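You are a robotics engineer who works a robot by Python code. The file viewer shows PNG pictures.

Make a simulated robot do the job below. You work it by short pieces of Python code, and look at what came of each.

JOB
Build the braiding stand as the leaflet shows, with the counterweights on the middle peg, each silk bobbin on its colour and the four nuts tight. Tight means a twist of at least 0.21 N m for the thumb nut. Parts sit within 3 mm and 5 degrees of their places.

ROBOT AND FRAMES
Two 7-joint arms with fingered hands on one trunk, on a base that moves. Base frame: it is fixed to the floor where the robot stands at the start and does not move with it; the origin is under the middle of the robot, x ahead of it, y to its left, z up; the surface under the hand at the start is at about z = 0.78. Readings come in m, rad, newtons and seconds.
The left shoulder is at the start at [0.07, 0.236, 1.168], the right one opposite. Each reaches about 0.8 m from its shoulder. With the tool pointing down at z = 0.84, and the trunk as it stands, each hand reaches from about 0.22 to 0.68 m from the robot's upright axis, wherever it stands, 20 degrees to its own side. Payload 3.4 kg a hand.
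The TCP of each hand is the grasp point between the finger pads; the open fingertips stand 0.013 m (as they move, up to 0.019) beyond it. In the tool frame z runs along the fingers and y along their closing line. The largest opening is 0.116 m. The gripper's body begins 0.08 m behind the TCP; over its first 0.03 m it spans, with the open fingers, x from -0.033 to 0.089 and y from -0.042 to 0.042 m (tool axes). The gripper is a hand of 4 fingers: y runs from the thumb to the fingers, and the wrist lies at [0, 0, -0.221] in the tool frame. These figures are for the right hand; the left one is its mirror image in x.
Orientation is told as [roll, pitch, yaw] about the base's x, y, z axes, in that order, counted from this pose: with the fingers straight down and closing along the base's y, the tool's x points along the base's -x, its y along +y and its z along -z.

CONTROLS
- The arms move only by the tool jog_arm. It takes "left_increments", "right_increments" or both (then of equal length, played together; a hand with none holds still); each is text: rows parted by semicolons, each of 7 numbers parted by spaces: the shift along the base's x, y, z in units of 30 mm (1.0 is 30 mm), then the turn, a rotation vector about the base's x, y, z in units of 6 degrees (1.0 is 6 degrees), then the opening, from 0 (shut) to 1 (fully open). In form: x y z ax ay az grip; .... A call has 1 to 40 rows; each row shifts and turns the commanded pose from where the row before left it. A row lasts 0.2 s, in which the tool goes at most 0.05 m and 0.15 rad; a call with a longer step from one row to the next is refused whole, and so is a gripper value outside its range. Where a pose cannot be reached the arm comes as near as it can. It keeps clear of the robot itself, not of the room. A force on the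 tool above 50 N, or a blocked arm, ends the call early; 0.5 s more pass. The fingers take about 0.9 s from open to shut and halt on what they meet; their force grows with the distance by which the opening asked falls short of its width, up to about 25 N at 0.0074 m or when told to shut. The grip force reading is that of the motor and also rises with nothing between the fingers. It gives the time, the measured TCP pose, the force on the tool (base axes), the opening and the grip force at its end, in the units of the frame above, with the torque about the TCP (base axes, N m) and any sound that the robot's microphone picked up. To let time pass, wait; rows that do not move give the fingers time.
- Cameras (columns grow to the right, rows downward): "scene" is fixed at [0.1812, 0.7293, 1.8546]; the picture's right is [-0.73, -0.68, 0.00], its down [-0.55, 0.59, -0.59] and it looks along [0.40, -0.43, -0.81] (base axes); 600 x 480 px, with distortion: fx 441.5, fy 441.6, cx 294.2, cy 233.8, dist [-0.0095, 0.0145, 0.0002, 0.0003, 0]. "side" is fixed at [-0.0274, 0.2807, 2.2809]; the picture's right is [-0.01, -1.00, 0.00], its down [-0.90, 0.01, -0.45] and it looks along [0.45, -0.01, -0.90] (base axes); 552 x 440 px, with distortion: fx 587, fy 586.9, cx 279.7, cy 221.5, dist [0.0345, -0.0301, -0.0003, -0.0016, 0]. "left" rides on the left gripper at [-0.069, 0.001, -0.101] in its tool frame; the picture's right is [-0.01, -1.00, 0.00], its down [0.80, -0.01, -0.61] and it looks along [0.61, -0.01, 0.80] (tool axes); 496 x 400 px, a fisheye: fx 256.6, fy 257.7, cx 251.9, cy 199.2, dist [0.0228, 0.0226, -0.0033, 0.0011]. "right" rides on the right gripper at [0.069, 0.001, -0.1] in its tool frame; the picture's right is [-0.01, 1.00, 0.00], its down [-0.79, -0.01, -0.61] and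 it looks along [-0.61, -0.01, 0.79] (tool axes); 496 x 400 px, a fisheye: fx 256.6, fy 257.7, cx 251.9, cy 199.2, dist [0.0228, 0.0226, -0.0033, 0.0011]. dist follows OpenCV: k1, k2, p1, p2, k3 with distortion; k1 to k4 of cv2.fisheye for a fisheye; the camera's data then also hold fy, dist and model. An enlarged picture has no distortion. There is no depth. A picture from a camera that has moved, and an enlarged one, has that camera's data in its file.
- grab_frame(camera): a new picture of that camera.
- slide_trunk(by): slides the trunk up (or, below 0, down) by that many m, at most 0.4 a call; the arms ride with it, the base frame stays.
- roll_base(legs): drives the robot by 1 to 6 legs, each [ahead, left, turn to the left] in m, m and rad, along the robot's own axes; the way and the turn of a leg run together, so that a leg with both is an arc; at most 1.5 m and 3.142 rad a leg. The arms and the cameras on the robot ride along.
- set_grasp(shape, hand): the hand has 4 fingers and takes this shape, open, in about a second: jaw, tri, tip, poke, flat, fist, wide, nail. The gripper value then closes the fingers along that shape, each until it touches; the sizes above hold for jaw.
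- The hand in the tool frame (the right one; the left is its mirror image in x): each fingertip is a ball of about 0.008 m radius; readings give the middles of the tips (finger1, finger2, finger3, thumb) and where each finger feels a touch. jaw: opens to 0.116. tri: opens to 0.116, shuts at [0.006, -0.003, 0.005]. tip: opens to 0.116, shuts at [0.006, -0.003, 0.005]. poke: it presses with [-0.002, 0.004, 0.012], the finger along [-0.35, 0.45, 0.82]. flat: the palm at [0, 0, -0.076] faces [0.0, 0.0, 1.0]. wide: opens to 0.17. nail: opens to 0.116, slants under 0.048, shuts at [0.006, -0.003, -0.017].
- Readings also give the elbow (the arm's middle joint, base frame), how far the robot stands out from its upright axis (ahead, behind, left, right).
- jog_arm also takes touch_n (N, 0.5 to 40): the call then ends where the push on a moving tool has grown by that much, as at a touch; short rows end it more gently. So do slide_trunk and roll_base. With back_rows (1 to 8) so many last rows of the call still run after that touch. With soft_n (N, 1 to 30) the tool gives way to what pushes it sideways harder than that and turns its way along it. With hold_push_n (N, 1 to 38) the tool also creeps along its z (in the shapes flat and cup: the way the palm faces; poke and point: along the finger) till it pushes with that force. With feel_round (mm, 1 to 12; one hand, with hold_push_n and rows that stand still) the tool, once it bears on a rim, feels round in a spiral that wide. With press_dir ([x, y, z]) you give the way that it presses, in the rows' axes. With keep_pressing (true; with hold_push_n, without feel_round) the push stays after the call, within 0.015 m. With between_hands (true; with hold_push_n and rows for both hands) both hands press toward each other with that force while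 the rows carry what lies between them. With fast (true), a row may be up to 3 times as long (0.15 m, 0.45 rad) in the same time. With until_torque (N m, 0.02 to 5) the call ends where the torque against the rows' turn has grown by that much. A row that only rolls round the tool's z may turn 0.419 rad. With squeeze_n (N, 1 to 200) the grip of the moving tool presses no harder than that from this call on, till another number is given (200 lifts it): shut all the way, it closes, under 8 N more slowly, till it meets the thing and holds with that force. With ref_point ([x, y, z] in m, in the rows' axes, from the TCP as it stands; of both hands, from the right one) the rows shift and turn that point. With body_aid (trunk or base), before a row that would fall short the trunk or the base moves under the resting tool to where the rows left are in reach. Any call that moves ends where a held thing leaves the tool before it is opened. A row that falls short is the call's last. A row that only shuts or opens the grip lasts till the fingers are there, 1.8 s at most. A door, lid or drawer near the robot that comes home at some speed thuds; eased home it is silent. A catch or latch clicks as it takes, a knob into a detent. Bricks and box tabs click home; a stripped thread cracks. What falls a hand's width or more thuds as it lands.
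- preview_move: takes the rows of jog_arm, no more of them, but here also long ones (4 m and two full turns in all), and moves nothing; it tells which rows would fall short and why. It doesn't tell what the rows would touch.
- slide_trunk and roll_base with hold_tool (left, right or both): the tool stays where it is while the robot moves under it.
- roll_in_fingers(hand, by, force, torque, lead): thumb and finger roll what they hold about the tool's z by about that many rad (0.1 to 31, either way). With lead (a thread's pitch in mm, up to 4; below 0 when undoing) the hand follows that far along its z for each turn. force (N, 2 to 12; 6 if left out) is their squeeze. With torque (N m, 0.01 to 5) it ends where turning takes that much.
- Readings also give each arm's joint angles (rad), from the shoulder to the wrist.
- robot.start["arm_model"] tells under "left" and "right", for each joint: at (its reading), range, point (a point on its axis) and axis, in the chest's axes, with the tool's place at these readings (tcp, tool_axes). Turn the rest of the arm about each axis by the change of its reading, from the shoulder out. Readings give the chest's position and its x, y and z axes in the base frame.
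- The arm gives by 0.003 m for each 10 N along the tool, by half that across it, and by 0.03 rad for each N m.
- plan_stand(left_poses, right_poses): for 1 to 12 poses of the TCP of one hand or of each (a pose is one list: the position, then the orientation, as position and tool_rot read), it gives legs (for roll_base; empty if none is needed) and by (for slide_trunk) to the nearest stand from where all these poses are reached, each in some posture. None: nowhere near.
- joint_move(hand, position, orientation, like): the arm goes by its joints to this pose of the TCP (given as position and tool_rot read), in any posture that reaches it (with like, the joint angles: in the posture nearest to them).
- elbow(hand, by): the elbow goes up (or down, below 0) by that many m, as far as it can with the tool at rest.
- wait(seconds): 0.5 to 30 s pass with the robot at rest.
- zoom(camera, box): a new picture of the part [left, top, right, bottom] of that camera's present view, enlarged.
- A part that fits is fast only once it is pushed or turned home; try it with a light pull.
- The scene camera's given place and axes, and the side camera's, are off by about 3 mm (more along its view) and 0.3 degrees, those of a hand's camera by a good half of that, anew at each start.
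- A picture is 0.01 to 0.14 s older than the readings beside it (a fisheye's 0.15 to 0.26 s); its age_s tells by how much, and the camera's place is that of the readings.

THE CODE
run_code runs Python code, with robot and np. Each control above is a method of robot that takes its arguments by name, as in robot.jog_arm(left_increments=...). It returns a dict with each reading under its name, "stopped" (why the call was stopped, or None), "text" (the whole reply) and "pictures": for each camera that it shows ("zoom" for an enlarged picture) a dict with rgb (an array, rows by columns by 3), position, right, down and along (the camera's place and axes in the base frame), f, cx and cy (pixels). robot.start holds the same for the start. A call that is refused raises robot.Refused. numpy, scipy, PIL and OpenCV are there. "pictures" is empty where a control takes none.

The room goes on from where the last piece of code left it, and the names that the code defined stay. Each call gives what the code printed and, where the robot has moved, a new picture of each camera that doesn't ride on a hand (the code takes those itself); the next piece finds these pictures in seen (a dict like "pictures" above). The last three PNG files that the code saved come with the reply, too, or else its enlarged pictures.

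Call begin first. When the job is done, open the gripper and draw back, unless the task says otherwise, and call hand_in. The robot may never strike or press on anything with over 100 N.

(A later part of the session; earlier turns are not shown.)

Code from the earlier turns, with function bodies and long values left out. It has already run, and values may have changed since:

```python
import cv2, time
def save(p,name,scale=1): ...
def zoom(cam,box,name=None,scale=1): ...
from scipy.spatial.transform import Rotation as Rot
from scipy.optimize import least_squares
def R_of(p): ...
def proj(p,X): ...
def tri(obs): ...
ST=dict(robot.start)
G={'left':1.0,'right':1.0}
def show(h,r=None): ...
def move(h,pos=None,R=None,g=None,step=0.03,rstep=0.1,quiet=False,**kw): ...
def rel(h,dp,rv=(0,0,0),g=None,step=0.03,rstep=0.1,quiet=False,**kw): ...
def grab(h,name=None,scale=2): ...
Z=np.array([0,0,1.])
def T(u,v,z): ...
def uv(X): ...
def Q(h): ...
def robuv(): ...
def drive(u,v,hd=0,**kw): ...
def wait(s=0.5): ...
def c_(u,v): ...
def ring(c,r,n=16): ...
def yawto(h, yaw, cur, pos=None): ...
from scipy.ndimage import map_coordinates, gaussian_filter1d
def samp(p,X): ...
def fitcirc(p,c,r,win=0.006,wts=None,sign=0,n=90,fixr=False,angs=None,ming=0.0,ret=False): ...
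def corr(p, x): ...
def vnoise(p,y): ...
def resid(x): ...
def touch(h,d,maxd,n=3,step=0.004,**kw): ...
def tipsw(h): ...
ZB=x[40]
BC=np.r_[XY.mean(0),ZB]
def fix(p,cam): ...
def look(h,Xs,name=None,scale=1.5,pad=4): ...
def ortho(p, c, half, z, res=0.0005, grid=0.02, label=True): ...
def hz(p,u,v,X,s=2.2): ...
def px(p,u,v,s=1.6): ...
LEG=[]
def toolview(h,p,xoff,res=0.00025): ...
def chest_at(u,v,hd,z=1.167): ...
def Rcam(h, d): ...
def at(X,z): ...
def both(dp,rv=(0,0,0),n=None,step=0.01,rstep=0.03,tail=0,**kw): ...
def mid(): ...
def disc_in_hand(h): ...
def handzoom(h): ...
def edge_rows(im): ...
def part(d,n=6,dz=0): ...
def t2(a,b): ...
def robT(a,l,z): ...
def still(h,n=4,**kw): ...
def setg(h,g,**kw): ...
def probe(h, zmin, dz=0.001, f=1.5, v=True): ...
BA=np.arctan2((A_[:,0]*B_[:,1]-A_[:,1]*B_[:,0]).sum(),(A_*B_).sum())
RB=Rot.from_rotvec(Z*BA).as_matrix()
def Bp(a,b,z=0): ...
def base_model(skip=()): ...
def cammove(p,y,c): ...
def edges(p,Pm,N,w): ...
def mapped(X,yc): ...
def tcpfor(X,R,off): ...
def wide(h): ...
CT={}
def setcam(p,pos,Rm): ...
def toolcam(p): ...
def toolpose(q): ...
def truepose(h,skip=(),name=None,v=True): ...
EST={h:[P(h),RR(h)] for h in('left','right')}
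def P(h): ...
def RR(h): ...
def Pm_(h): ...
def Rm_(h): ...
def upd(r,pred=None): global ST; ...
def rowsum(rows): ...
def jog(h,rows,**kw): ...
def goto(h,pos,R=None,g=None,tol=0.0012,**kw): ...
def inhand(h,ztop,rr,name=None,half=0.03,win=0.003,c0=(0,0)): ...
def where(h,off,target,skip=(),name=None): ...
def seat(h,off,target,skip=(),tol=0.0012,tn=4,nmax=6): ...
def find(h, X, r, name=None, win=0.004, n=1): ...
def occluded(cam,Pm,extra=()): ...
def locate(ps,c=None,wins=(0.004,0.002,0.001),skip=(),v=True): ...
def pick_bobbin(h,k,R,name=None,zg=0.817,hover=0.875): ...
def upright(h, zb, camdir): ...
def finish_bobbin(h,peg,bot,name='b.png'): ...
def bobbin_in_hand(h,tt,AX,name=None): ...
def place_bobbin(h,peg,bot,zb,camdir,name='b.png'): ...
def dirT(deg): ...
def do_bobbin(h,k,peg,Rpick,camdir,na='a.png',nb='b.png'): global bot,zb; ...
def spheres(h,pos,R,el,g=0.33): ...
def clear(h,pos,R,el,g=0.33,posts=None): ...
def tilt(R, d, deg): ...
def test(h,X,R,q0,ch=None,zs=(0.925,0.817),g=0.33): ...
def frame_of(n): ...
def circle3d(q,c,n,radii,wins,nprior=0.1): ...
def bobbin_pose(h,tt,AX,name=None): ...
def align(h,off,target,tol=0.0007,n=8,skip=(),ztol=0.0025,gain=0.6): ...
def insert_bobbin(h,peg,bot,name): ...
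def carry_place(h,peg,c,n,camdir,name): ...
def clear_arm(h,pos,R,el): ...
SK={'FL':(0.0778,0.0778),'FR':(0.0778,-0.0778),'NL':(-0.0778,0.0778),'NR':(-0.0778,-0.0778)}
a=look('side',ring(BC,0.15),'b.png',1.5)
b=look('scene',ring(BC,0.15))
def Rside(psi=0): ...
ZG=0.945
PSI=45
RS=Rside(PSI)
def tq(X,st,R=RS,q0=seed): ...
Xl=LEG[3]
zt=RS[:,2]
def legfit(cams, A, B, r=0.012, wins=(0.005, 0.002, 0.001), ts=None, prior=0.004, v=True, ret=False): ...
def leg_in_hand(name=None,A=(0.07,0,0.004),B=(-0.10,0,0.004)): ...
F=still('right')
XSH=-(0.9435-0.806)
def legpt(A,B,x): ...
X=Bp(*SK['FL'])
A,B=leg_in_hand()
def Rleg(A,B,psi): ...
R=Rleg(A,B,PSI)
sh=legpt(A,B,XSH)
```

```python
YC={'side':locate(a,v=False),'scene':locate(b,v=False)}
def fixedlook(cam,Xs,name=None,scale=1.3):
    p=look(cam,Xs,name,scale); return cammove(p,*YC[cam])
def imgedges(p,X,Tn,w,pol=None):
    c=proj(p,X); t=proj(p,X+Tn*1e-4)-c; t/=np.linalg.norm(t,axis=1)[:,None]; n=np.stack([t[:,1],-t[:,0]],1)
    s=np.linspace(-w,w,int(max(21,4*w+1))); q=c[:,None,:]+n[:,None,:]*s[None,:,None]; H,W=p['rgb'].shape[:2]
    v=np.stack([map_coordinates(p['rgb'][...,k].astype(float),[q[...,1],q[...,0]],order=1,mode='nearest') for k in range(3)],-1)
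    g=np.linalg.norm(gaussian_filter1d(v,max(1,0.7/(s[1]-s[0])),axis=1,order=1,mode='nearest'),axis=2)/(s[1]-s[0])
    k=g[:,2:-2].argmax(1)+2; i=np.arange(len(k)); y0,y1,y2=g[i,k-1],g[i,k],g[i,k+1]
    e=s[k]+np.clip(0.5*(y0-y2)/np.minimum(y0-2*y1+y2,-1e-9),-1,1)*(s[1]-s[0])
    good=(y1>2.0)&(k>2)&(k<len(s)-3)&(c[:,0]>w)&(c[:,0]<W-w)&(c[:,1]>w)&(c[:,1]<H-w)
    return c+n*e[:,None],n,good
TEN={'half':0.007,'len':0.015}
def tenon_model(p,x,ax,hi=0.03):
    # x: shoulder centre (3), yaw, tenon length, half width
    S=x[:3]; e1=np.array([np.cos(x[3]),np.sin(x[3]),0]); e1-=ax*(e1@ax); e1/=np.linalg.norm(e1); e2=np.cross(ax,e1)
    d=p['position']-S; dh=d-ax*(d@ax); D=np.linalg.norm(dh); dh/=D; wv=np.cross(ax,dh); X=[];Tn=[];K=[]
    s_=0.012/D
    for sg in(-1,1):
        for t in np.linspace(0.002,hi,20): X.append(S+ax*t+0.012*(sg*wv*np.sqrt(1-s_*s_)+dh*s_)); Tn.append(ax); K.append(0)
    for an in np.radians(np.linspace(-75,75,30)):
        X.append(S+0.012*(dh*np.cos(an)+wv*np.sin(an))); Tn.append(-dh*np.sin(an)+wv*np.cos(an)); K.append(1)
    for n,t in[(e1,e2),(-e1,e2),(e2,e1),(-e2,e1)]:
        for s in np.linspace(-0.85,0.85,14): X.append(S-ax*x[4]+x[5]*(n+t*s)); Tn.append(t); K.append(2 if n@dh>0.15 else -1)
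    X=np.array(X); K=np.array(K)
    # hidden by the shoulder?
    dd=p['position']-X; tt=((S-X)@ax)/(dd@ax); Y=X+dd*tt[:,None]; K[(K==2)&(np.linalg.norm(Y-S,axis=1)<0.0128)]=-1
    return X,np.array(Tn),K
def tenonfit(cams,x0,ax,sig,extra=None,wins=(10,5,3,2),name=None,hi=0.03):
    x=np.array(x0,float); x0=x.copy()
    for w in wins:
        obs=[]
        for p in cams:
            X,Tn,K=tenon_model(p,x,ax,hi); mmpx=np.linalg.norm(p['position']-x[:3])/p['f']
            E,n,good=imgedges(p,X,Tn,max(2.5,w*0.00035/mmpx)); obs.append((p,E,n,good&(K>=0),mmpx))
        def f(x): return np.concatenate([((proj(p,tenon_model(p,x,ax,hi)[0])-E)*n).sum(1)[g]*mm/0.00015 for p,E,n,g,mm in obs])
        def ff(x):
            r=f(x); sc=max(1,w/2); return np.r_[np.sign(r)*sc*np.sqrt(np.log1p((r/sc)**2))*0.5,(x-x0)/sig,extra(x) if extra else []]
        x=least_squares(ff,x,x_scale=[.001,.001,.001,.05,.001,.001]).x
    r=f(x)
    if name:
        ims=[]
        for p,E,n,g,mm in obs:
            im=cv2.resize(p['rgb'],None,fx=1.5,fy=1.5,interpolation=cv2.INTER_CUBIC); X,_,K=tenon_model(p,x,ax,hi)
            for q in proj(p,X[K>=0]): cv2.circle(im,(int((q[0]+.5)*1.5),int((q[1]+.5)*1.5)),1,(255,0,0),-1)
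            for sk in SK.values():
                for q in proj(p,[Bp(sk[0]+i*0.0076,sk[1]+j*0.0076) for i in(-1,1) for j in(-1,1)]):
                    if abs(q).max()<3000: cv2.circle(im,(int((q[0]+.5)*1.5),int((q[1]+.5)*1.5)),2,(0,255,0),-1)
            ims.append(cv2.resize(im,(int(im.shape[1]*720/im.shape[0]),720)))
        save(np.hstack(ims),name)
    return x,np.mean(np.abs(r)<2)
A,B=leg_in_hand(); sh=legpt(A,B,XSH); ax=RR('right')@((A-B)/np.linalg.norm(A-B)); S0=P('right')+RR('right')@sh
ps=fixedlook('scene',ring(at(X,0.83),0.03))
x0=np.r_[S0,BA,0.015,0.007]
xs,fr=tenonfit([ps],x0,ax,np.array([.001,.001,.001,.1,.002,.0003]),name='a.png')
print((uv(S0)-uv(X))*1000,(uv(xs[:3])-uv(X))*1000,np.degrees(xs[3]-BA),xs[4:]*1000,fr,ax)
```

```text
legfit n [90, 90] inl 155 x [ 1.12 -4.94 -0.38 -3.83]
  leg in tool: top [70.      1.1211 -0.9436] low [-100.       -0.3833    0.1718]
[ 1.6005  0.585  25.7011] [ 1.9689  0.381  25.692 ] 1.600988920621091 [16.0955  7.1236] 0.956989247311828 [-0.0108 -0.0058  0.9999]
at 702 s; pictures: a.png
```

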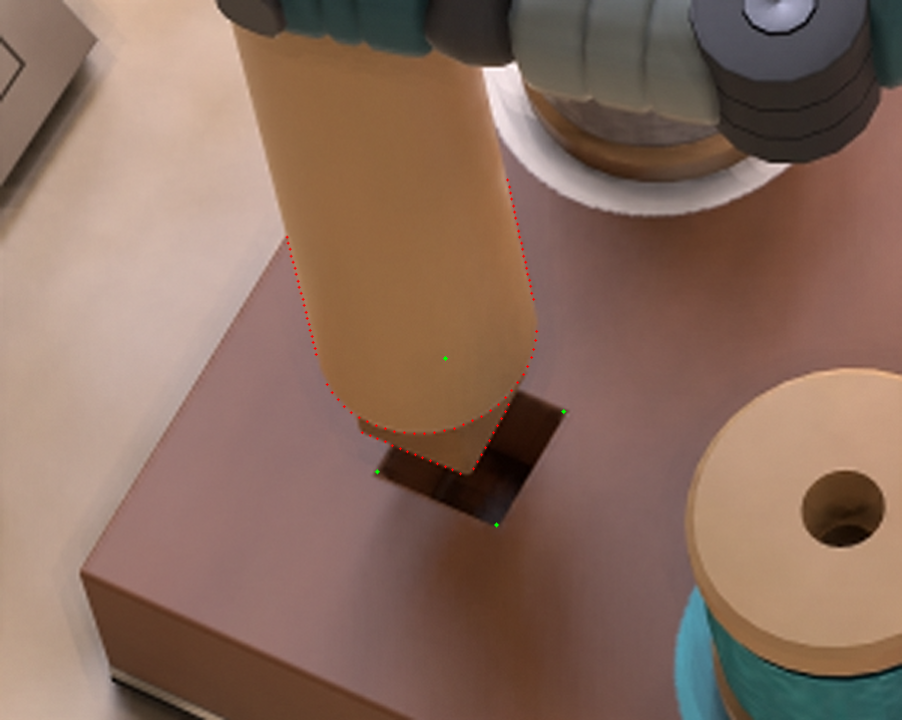

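```python
def base_model2(cam):
    Pm,N,S=base_model(); Pm=list(Pm);N=list(N);S=list(S)
    for n in [(1,0),(0,1),(-1,0),(0,-1)]:
        n3=RB@np.array([n[0],n[1],0.]); t=np.cross(Z,n3)
        if (cam-(BC+n3*0.11))@n3<-0.005:
            for s in np.linspace(-0.106,0.106,85): Pm.append(BC+n3*0.1097+t*s); N.append(n3); S.append(2)
    return np.array(Pm),np.array(N),np.array(S)
def locate2(ps,c,extra=(),wins=(0.004,0.002,0.001),v=True,name=None):
    Pm,N,S=base_model2(ps[0]['position']); y=np.zeros(6)
    vis=~occluded(ps[0]['position'],Pm,extra); Pm,N,S=Pm[vis],N[vis],S[vis]
    for w in wins:
        obs=[]
        for p in ps:
            q=cammove(p,y,c); rs,g,ok,vv=edges(q,Pm,N,w)
            s=np.where(S[:,None]==0,-g[...,2],g.sum(2)/3)
            k=s[:,2:-2].argmax(1)+2; i=np.arange(len(k)); y0,y1,y2=s[i,k-1],s[i,k],s[i,k+1]
            re=rs[k]+np.clip(0.5*(y0-y2)/np.minimum(y0-2*y1+y2,-1e-9),-1,1)*(rs[1]-rs[0])
            out,_=samp(q,Pm+N*np.where(S==2,-0.003,0.002)[:,None]); brown=(out[:,0]>out[:,1]*1.15)&(out[:,1]>out[:,2]*0.95)
            ins,_=samp(q,Pm+N*0.003); brown&=(S!=2)|(ins[:,0]>ins[:,2])
            good=ok&(y1>8)&brown&(k>2)&(k<38)
            E=Pm[good]+N[good]*re[good,None]; D=(E-q['position'])@R_of(q).T
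            obs.append((p,D,Pm[good],N[good]))
        def f(y):
            o=[]
            for p,D,Pg,Ng in obs:
                q=cammove(p,y,c); d=D@R_of(q); X=q['position']+d*((ZB-q['position'][2])/d[:,2])[:,None]; o.append(((X-Pg)*Ng).sum(1)/0.0004)
            return np.concatenate(o)
        def ff(y):
            r=f(y); sc=max(1,w/0.001); r=np.sign(r)*sc*np.sqrt(np.log1p((r/sc)**2))
            return np.r_[r,y/np.array([.001,.001,.0007,.0015,.0015,.0015])]
        y=least_squares(ff,y,x_scale=0.001).x
    r=f(y)
    if v: print('  locate2: n',len(r),'inl',(np.abs(r)<1).sum(),'y',np.round(y*1000,2))
    if name:
        p=cammove(ps[0],y,c); im=cv2.resize(p['rgb'],None,fx=1.5,fy=1.5,interpolation=cv2.INTER_CUBIC)
        for a_ in proj(p,obs[0][2]): cv2.circle(im,(int((a_[0]+.5)*1.5),int((a_[1]+.5)*1.5)),1,(0,255,0),-1)
        save(im,name)
    return y,c,(np.abs(r)<1).sum()
def measure_leg(X,name=None,name2=None,v=False):
    wait(0.8)
    z=fix(zoom('right',[130,60,370,345]),'right'); zt_=toolcam(z)
    A,B=legfit([zt_],(0.05,0,0.002),(XSH+0.004,0,0.002),ts=np.linspace(0,1,110),v=v)
    t,Rc=CT['right']; z=setcam(z,0.5*z['position']+0.5*(P('right')+RR('right')@t),R_of(z).T)
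    zl=setcam(fix(zoom('right',[140,200,360,345]),'right'),z['position'],R_of(z).T)
    tp,Rm=toolpose(z); S0=tp+Rm@legpt(A,B,XSH)
    y,c,ni=locate2([zl],X,extra=[(S0-Z*0.016,0.014,0.27)],v=v,name=name2); tp,Rm=toolpose(cammove(z,y,c)); S0=tp+Rm@legpt(A,B,XSH)
    ax=Rm@((A-B)/np.linalg.norm(A-B)); yv=Rm[:,1]
    ps=fixedlook('scene',ring(S0-Z*0.004,0.028))
    x0=np.r_[S0,BA+LYAW[0],0.016,0.0071]
    xs,fr=tenonfit([ps],x0,ax,np.array([.002,.002,.002,.1,.0002,.0001]),extra=lambda x:[(x[:3]-S0)@yv/0.0003],name=name)
    bot=xs[:3]-ax*0.016; dy=(xs[3]-BA+np.pi/4)%(np.pi/2)-np.pi/4; LYAW[0]=dy
    print('  own',np.round((uv(S0)-uv(X))*1000,1),'n',ni,'| tenon end',np.round((uv(bot)-uv(X))*1000,2),'twist %.1f'%np.degrees(dy),'lean',np.round(np.degrees(uv(ax)[:2]),2),'fit %.2f'%fr,'| in hand z',np.round([A[2]*1000,B[2]*1000],1))
    return bot,dy,ax
LYAW=[0.028]
def about(h,pt,dp,rv,**kw):
    # shift the point pt by dp and turn about it
    Rm=Rot.from_rotvec(rv).as_matrix(); d=P(h)-pt; return rel(h,Rm@d-d+dp,rv,quiet=True,**kw)
bot,dy,ax=measure_leg(X,'a.png','b.png',True)
rv=np.cross(ax,Z)-Z*dy; about('right',bot,at(X,ZB+0.004)-bot,rv); LYAW[0]=0
bot,dy,ax=measure_leg(X,'c.png')
```

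```text
legfit n [109, 110] inl 197 x [ 0.97 -2.61 -0.69 -1.92]
  locate2: n 23 inl 23 y [ 0.96  2.81  0.88  0.06 -0.02  0.01]
  own [ 2.8  1.7 26.1] n 23 | tenon end [ 1.87  0.45 10.34] twist 1.3 lean [-0.5   0.23] fit 0.98 | in hand z [-0.6  0.1]
  own [ 1.9  1.5 19.4] n 26 | tenon end [0.83 0.16 4.2 ] twist 0.5 lean [-0.38  0.11] fit 0.96 | in hand z [-0.6 -0.2]
at 704 s; pictures: scene, side, b.png, a.png, c.png
```

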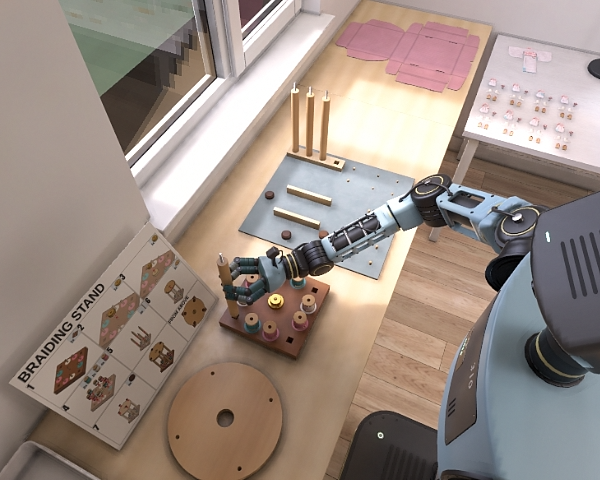

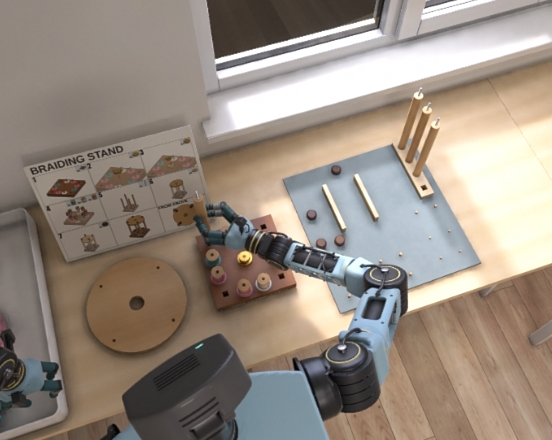

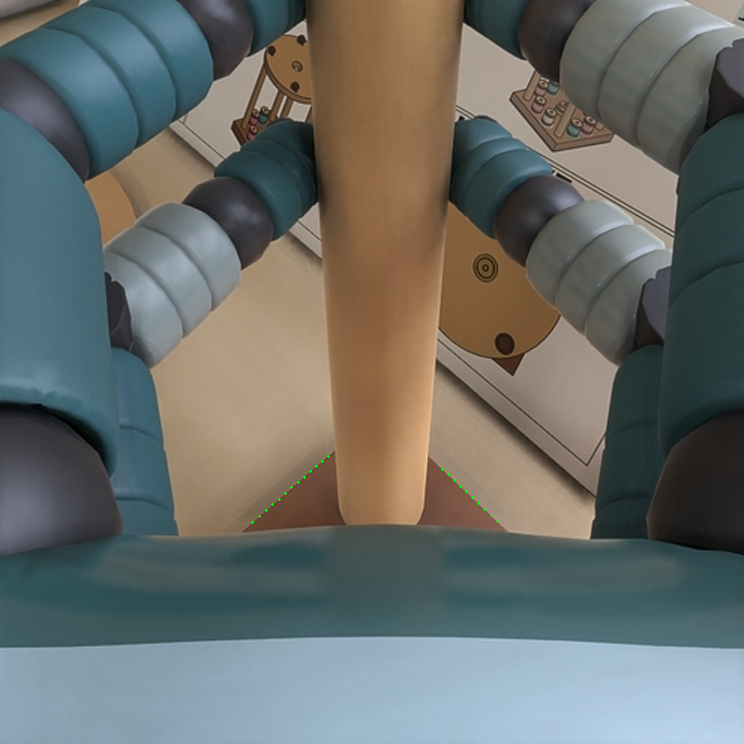

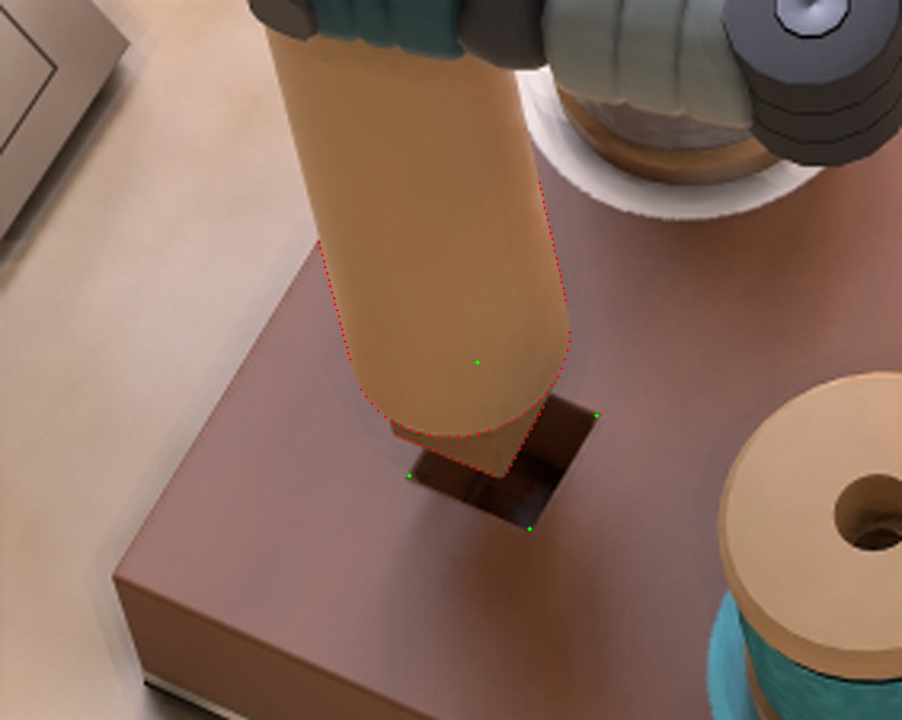

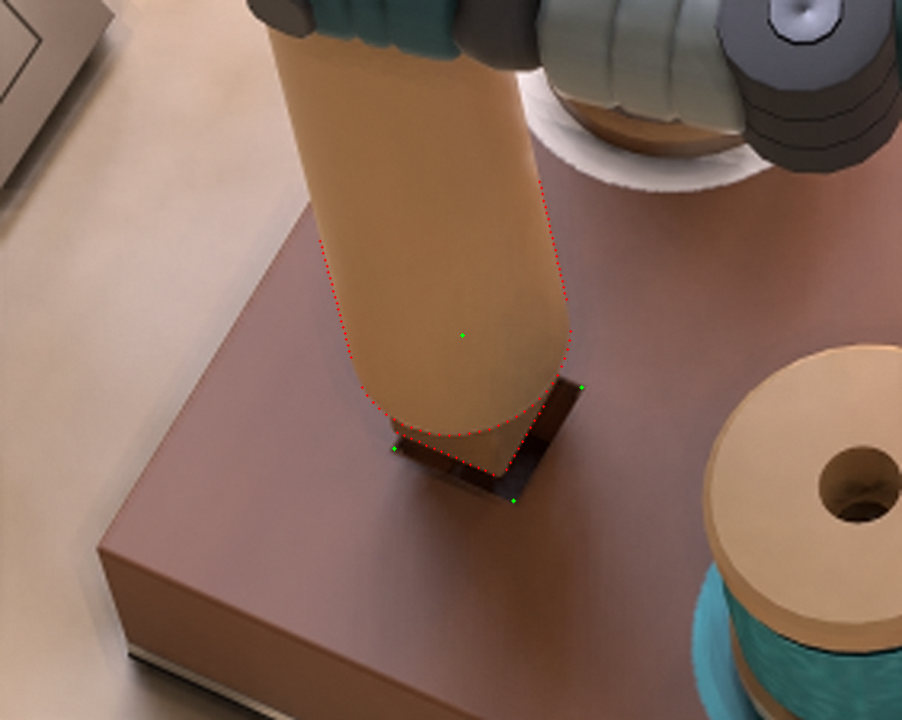

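```python
def trim_leg(X,hz=0.002,tol=0.00045,n=7):
    global bot,dy,ax
    for i in range(n):
        bot,dy,ax=measure_leg(X); e=at(X,ZB+hz)-bot
        if np.linalg.norm(e[:2])<tol and abs(dy)<0.02 and abs(e[2])<0.0015: return True
        if np.linalg.norm(e)>0.015: return False
        rv=np.zeros(3)
        if abs(dy)>0.012: rv-=Z*dy; LYAW[0]=0
        if np.linalg.norm(ax[:2])>0.012: rv+=np.cross(ax,Z)*0.8
        gain=0.7 if np.linalg.norm(e[:2])<0.0015 else 0.9
        about('right',bot,e*[gain,gain,1 if abs(e[2])>0.001 else 0],rv)
    return False
if trim_leg(X):
    touch('right',-Z,0.007,3,0.001); print(still('right'),ST['right_moment'])
    bot,dy,ax=measure_leg(X,'a.png')
```

```text
own [ 2.   1.4 19.4] n 26 | tenon end [0.88 0.08 3.95] twist 0.5 lean [-0.4   0.13] fit 0.98 | in hand z [-0.6 -0.2]
  own [ 1.2  1.  17.7] n 29 | tenon end [ 0.19 -0.23  2.13] twist 0.6 lean [-0.46  0.08] fit 0.98 | in hand z [-0.6 -0.2]
right t=708.4 p [0.6431 0.4656 0.9583] rpy [105.4  89.4 -11.6] F [0.1, 0.3, -0.3] M [0.01, 0.02, 0.01] gap 0.0175 gf 19.7 | stop: None
[-0.17 -0.13 -0.71] [0.01, 0.01, 0.0]
  own [ 1.1  0.6 11. ] n 27 | tenon end [ 0.09 -0.5  -4.29] twist 1.2 lean [-0.25  0.04] fit 0.93 | in hand z [-0.8 -0.7]
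at 710 s; pictures: scene, side, a.png
```

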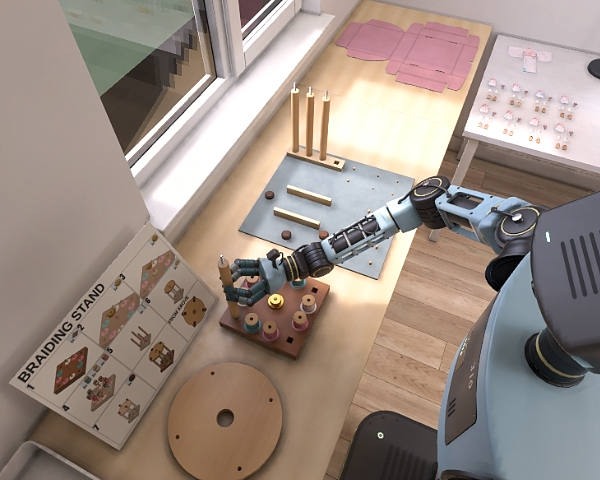

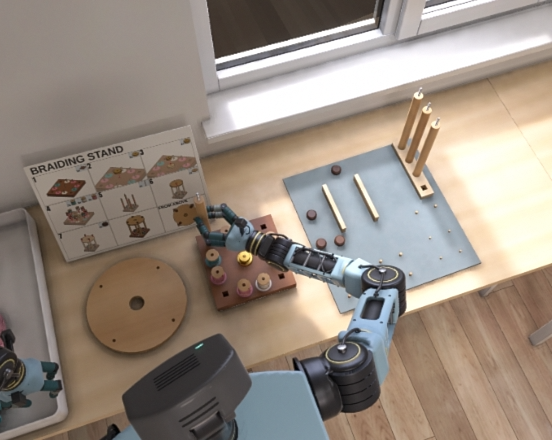

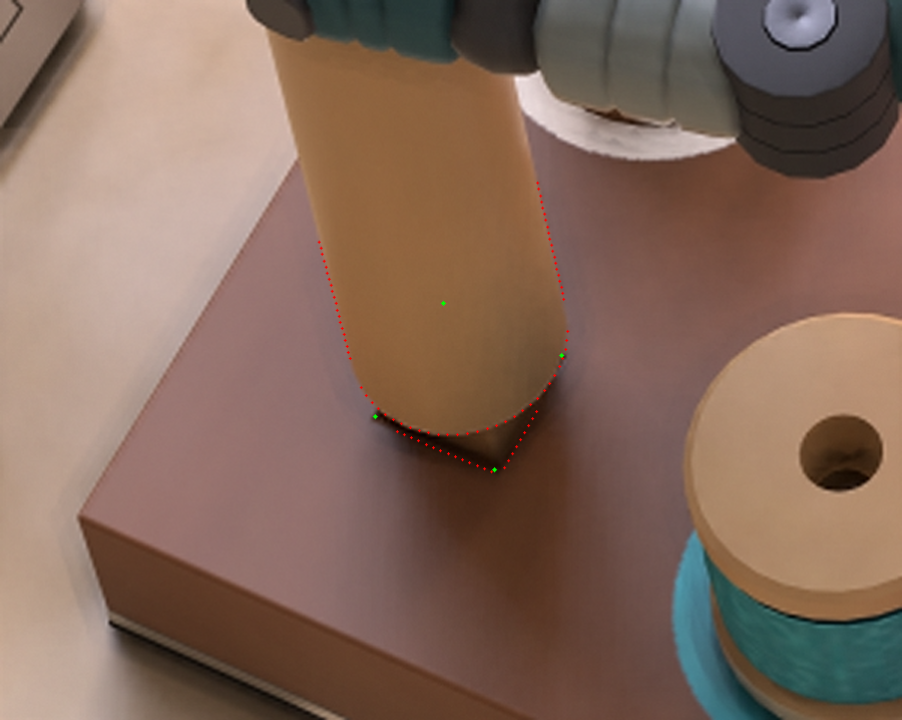

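```python
def sounds(r): return [l for l in r['text'].split('\n') if 'sound' in l.lower() or 'click' in l.lower() or 'thud' in l.lower()]
def pushdown(h,n,dz=0.002,fmax=12):
    for i in range(n):
        r=jog(h,[[0,0,-dz/0.03,0,0,0,G[h]]]+[[0]*6+[G[h]]]*3); F=np.array(r[h+'_mean force'])
        print('  z %.4f'%Pm_(h)[2],F,r[h+'_moment'],sounds(r))
        if F[2]>fmax or r['stopped']: break
    return F
pushdown('right',10)
fixedlook('scene',ring(at(X,0.815),0.028),'a.png')
```

```text
z 0.9549 [-0.07  0.09 -0.46] [0.01, -0.01, -0.03] []
  z 0.9531 [ 0.19  0.13 -0.66] [-0.01, 0.02, 0.01] []
  z 0.9535 [-0.34  0.16 -0.6 ] [0.01, 0.02, -0.03] []
  z 0.9498 [-0.06  0.12 -0.69] [0.02, 0.01, 0.01] []
  z 0.9484 [ 0.02  0.33 -0.65] [0.01, -0.01, 0.03] []
  z 0.9451 [-0.06  0.13 -0.6 ] [-0.02, 0.01, 0.02] []
  z 0.9466 [ 0.09 -0.02  2.17] [0.03, 0.04, 0.0] []
  z 0.9464 [0.52 0.03 5.75] [-0.01, 0.05, 0.0] []
  z 0.9463 [0.71 0.36 9.49] [0.04, 0.08, -0.02] []
  z 0.9404 [ 3.34  3.16 10.83] [0.13, -0.08, 0.02] []
at 720 s; pictures: scene, side, a.png
```

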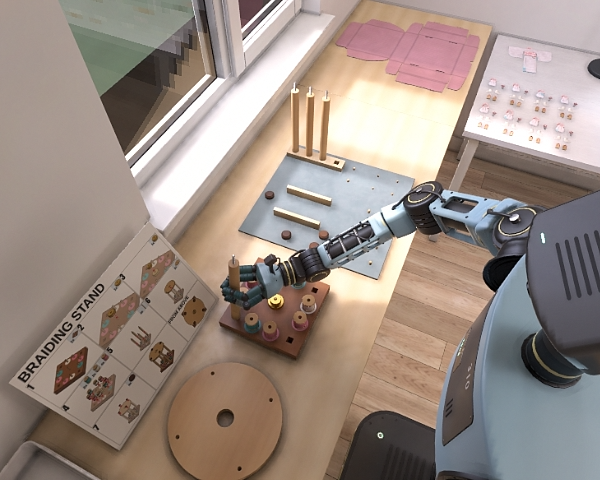

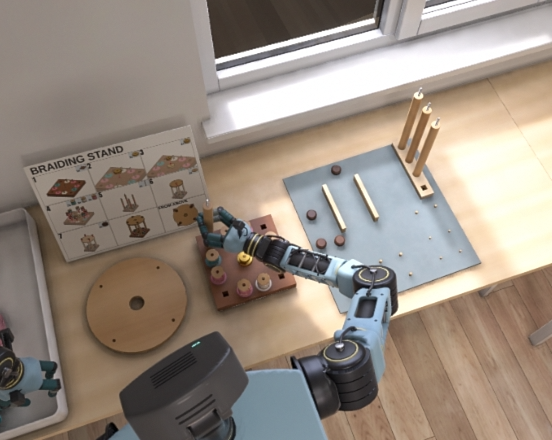

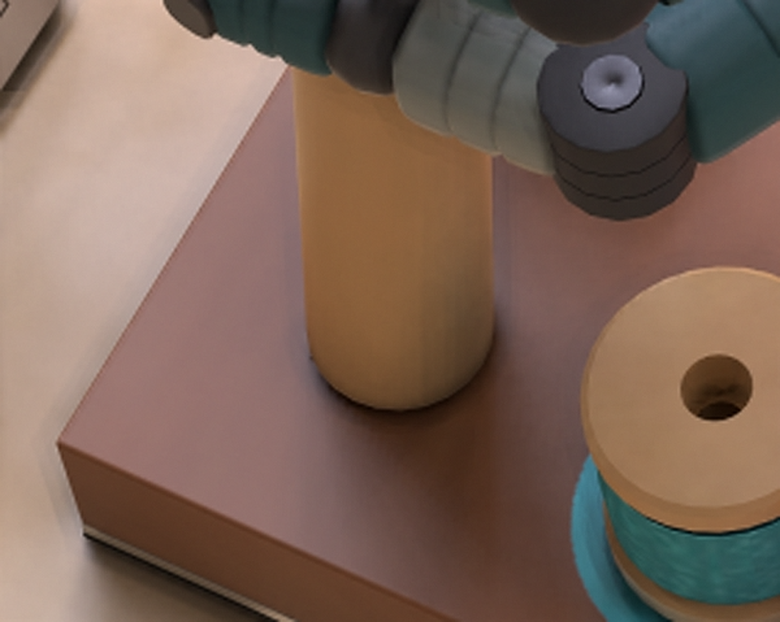

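```python
show('right'); print(ST.get('right_touch'),ST['right_fingertips'])
grab('right','a.png',1.5); fixedlook('scene',ring(at(X,0.95),0.13),'b.png',1.5)
```

```text
right t=719.9 p [0.6462 0.4724 0.9404] rpy [126.5  89.3   9.4] F [8.7, 9.4, 2.5] M [0.13, -0.08, 0.02] gap 0.0122 gf 20.2 | stop: None
[[0.0178, 0.0109, -0.0171], [-0.0189, 0.007, -0.0079], [-0.0187, -0.0062, -0.0076], None] [[0.0188, 0.0045, -0.0001], [-0.0189, 0.0061, 0.0006], [-0.0192, -0.0068, 0.0002], [0.0195, -0.0047, 0.0006]]
at 720 s; pictures: a.png, b.png
```

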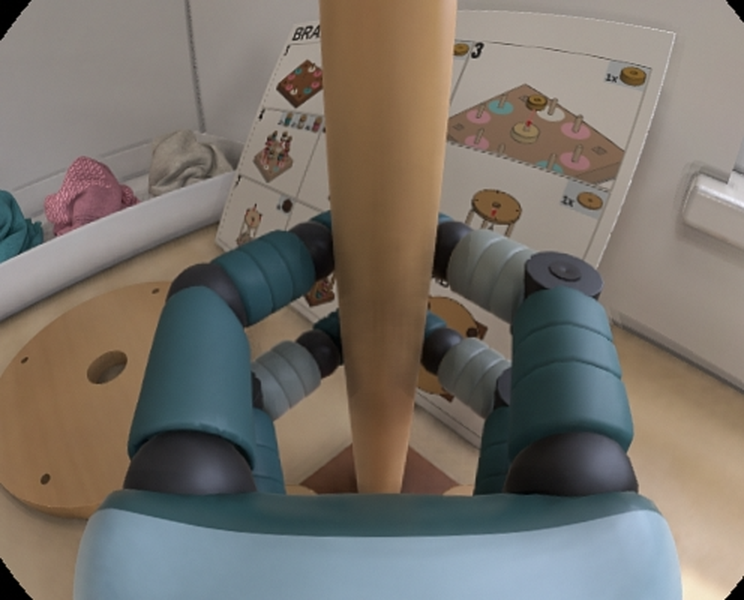

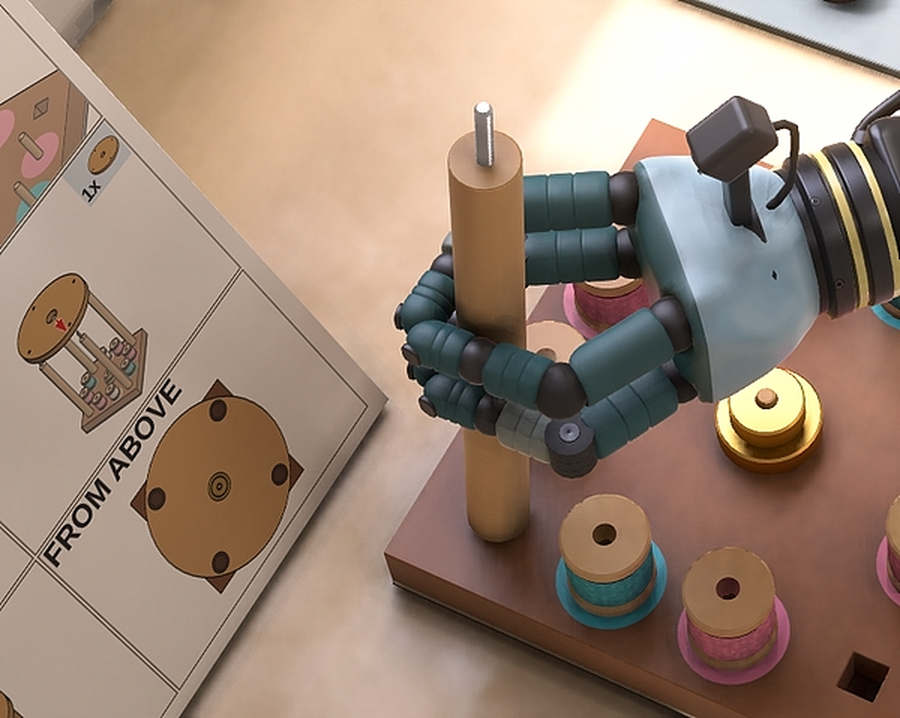

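```python
r=jog('right',[[0]*6+[g] for g in (0.05,0.08,0.11,0.14,0.17,0.2,0.24,0.28,0.32,0.38,0.38,0.38,0.38)]); show('right'); print(sounds(r),ST.get('right_touch'))
wait(1)
pw=fixedlook('scene',ring(BC,0.15)); y,c_=locate(pw)
p1=fixedlook('scene',ring(at(X,0.95),0.13),'a.png',1.5)
grab('right','b.png',1.5)
```

```text
right t=725.7 p [0.6472 0.4724 0.941 ] rpy [134.8  89.3  17.8] F [0.0, 1.2, 0.6] M [-0.01, -0.04, 0.02] gap 0.042 gf 0.1 | stop: None
[] None
  locate: n 209 inl 204 y [-0.03  0.07  0.14 -0.02  0.08 -0.03]
at 727 s; pictures: scene, side, a.png, b.png
```

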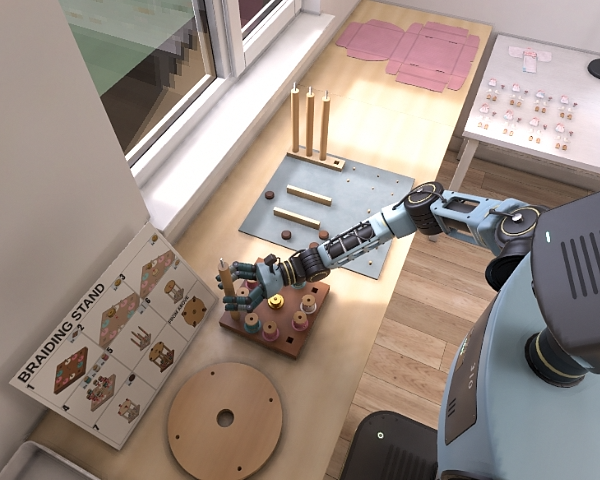

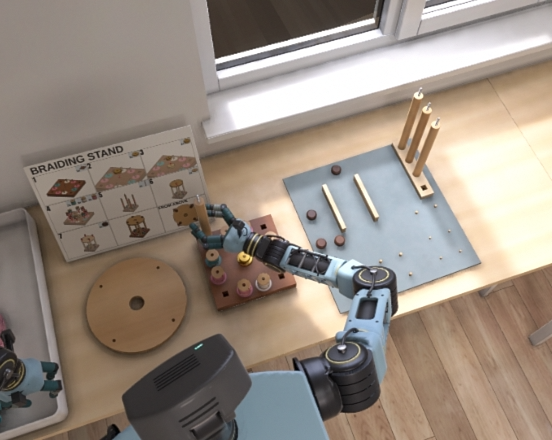

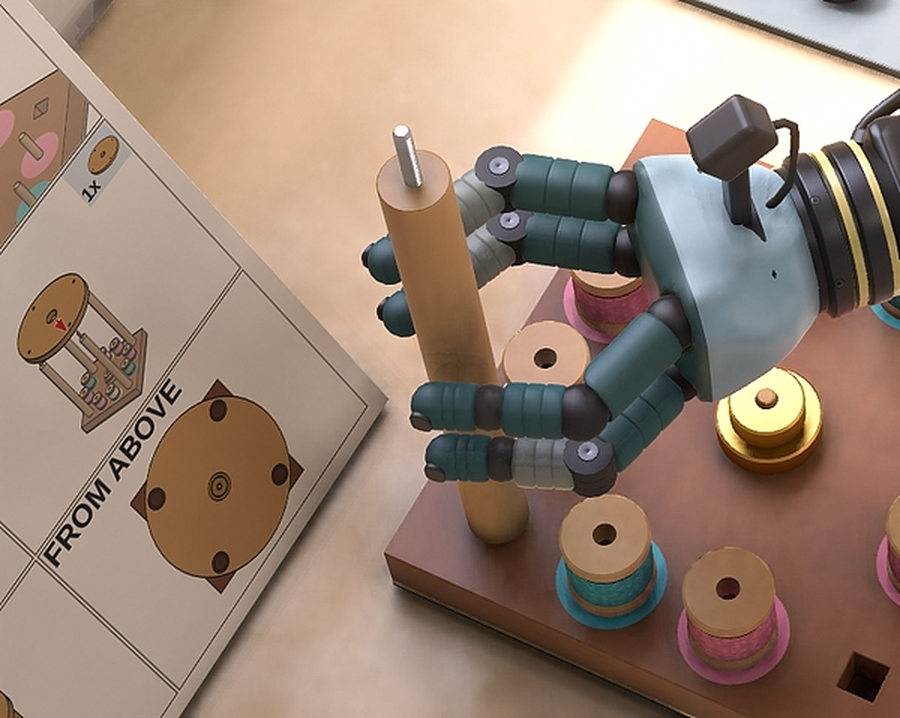

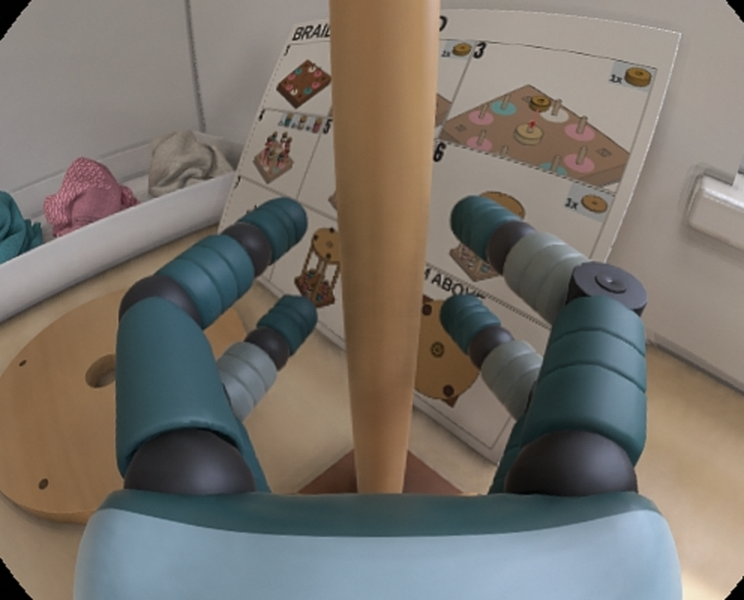

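```python
EST['right']=[Pm_('right'),Rm_('right')]
rel('right',-zt*0.10+Z*0.02,step=0.012)
def legtop(X,name=None):
    Xt=at(X,ZB+0.24); ob=[]; ims=[]
    for cam in('side','scene'):
        p=fixedlook(cam,ring(Xt+Z*0.012,0.03)); o=fitcirc(p,Xt,0.012,0.003,fixr=True); ob.append((p,*proj(p,o[0])[0])); ims.append(p['rgb'][:440,:552]); fr=o[2]
    Xm,rs=tri(ob); print('  leg top off',np.round((uv(Xm)-uv(Xt))*1000,2),np.round(rs*1000,2))
    if name: save(np.hstack(ims),name)
    return Xm
legtop(X,'a.png'); fixedlook('scene',ring(at(X,0.815),0.028),'b.png')
```

```text
right t=729.0 p [0.5984 0.3757 0.9591] rpy [ 75.9  89.7 -41.1] F [0.3, 0.4, 0.5] M [0.01, 0.0, 0.02] gap 0.042 gf 0.0 | stop: None
  leg top off [ 0.11 -0.8  -0.24] [0.04 0.04]
at 729 s; pictures: scene, side, a.png, b.png
```

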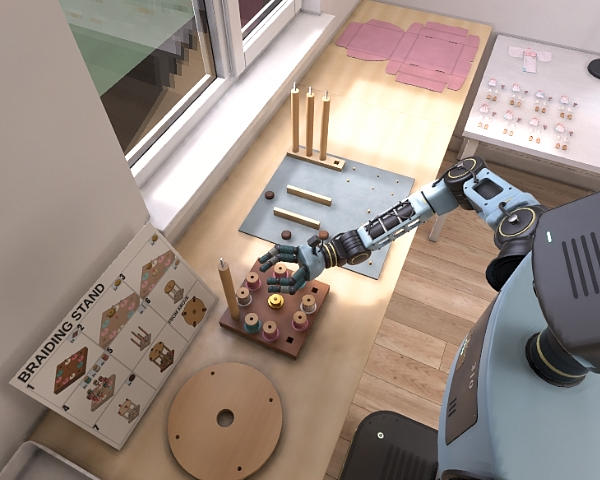

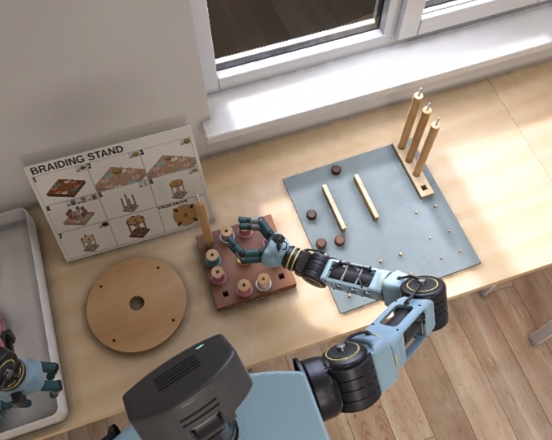

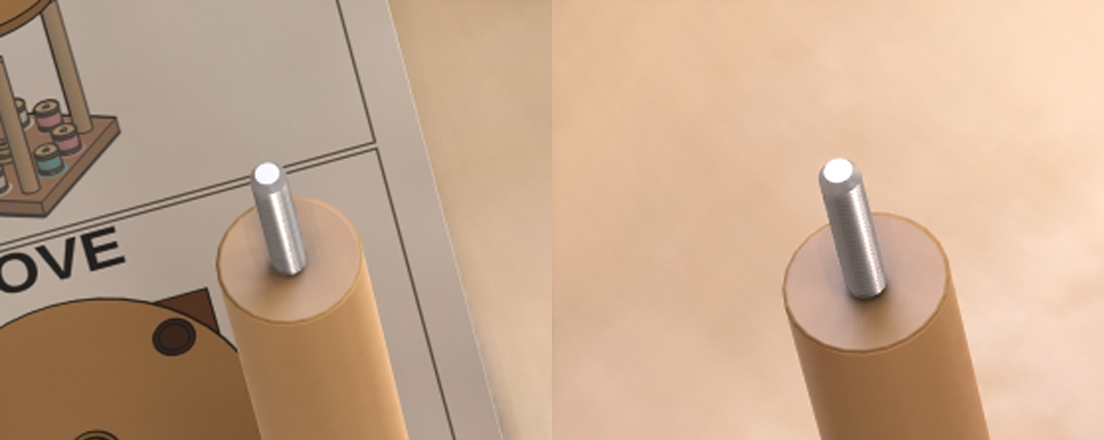

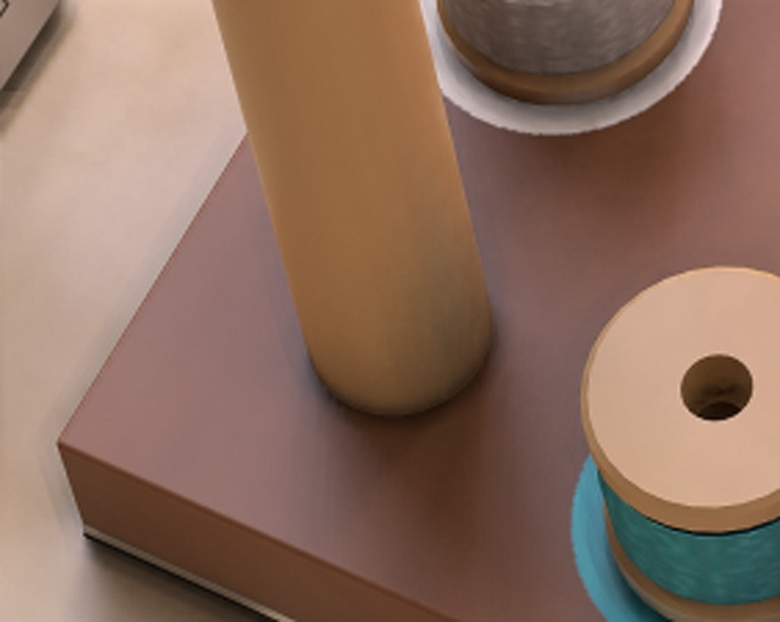

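```python
def fetch_leg(i,ru):
    global XSH
    Xl=LEG[i]
    move('right',T(0.52,robuv()[1]-0.22,1.0),RS,step=0.02,quiet=True)
    drive(0.15,-0.2,0)
    if ru>0.16: drive(ru,-0.2,0)
    goto('right',at(Xl,ZG)-zt*0.07,RS,g=0.34,step=0.02)
    r=goto('right',at(Xl,ZG)-zt*0.005,RS,step=0.008,touch_n=4)
    if r['stopped']: return False
    for k in range(3):
        wait(); A,B=leg_in_hand(); m=legpt(A,B,0); e=np.array([0,m[1]-0.0005,m[2]-0.0045])
        if np.linalg.norm(e)<0.0008: break
        rel('right',RR('right')@e*0.8,quiet=True)
    setg('right',0.0,squeeze_n=15); F=still('right',3); show('right'); XSH=-(P('right')[2]-0.806)
    leg_in_hand()
    r=rel('right',Z*0.024,step=0.004,touch_n=8,quiet=True)
    if r['stopped']: print(r['stopped']); return False
    print(still('right',3))
    rel('right',Z*0.06-zt*0.04,step=0.015,quiet=True)
    move('right',T(robuv()[0]+0.37,-0.42,1.03),RS,step=0.025,quiet=True); leg_in_hand(); return True
def hover_leg(key,rv_=0.30,ru=0.15):
    X=Bp(*SK[key]); 
    if robuv()[0]>ru+0.015: drive(ru,robuv()[1],0)
    drive(ru,rv_,0)
    A,B=leg_in_hand(); R=Rleg(A,B,PSI-1); sh=legpt(A,B,XSH)
    move('right',tcpfor(at(X,0.89),R,sh),R,step=0.02,quiet=True)
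    goto('right',tcpfor(at(X,ZB+0.025),R,sh),R,step=0.012); LYAW[0]=0.0
    return X
if fetch_leg(2,0.16):
    X=hover_leg('FR',0.28); bot,dy,ax=measure_leg(X,'a.png','b.png',True)
```

```text
robot [ 0.1473 -0.1894 -0.1497] None
right t=737.8 p [ 0.8329 -0.1943  0.9435] rpy [ 32.2  90.  -83.9] F [-0.8, 0.0, -0.3] M [-0.02, -0.02, -0.06] gap 0.04 gf 0.0 | stop: None
right t=740.8 p [ 0.8595 -0.1331  0.9446] rpy [ 26.2  89.8 -90.1] F [-0.1, -0.6, 0.8] M [-0.02, 0.02, 0.0] gap 0.04 gf 0.0 | stop: None
  legfit n [90, 90] inl 163 x [0.18 0.73 0.06 0.91]
  leg in tool: top [70.      0.1761  4.7343] low [-100.        0.0609    4.9118]
right t=743.6 p [ 0.8593 -0.1332  0.9447] rpy [ -25.2   89.9 -141.6] F [-0.8, 0.2, 0.3] M [0.01, 0.0, 0.01] gap 0.0216 gf 15.0 | stop: None
  legfit n [90, 90] inl 156 x [ 0.67 -0.66  0.45  0.8 ]
  leg in tool: top [70.      0.6691  3.341 ] low [-100.        0.447     4.7978]
[ 0.02 -0.08 -0.66]
  legfit n [90, 90] inl 151 x [ 0.48 -0.93  0.7   1.4 ]
  leg in tool: top [70.      0.4777  3.072 ] low [-100.        0.6976    5.397 ]
robot [0.1503 0.2923 0.2514] None
  legfit n [90, 90] inl 147 x [ 0.46 -0.49  0.65 -1.47]
  leg in tool: top [70.      0.4599  3.5071] low [-100.        0.6458    2.5253]
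right t=757.6 p [0.6891 0.3152 0.9707] rpy [-176.6   89.6   66.3] F [-0.1, 0.0, -0.8] M [0.02, -0.02, -0.02] gap 0.022 gf 15.5 | stop: None
  legfit n [110, 110] inl 158 x [0.18 1.16 0.82 1.39]
  locate2: n 60 inl 58 y [ 1.1   1.93  1.45  1.87  0.19 -1.66]
  own [ 2.2  2.1 24.4] n 58 | tenon end [1.82 1.68 6.82] twist 0.0 lean [-0.51 -0.21] fit 0.72 | in hand z [3.2 3.4]
at 758 s; pictures: scene, side, b.png, a.png
```

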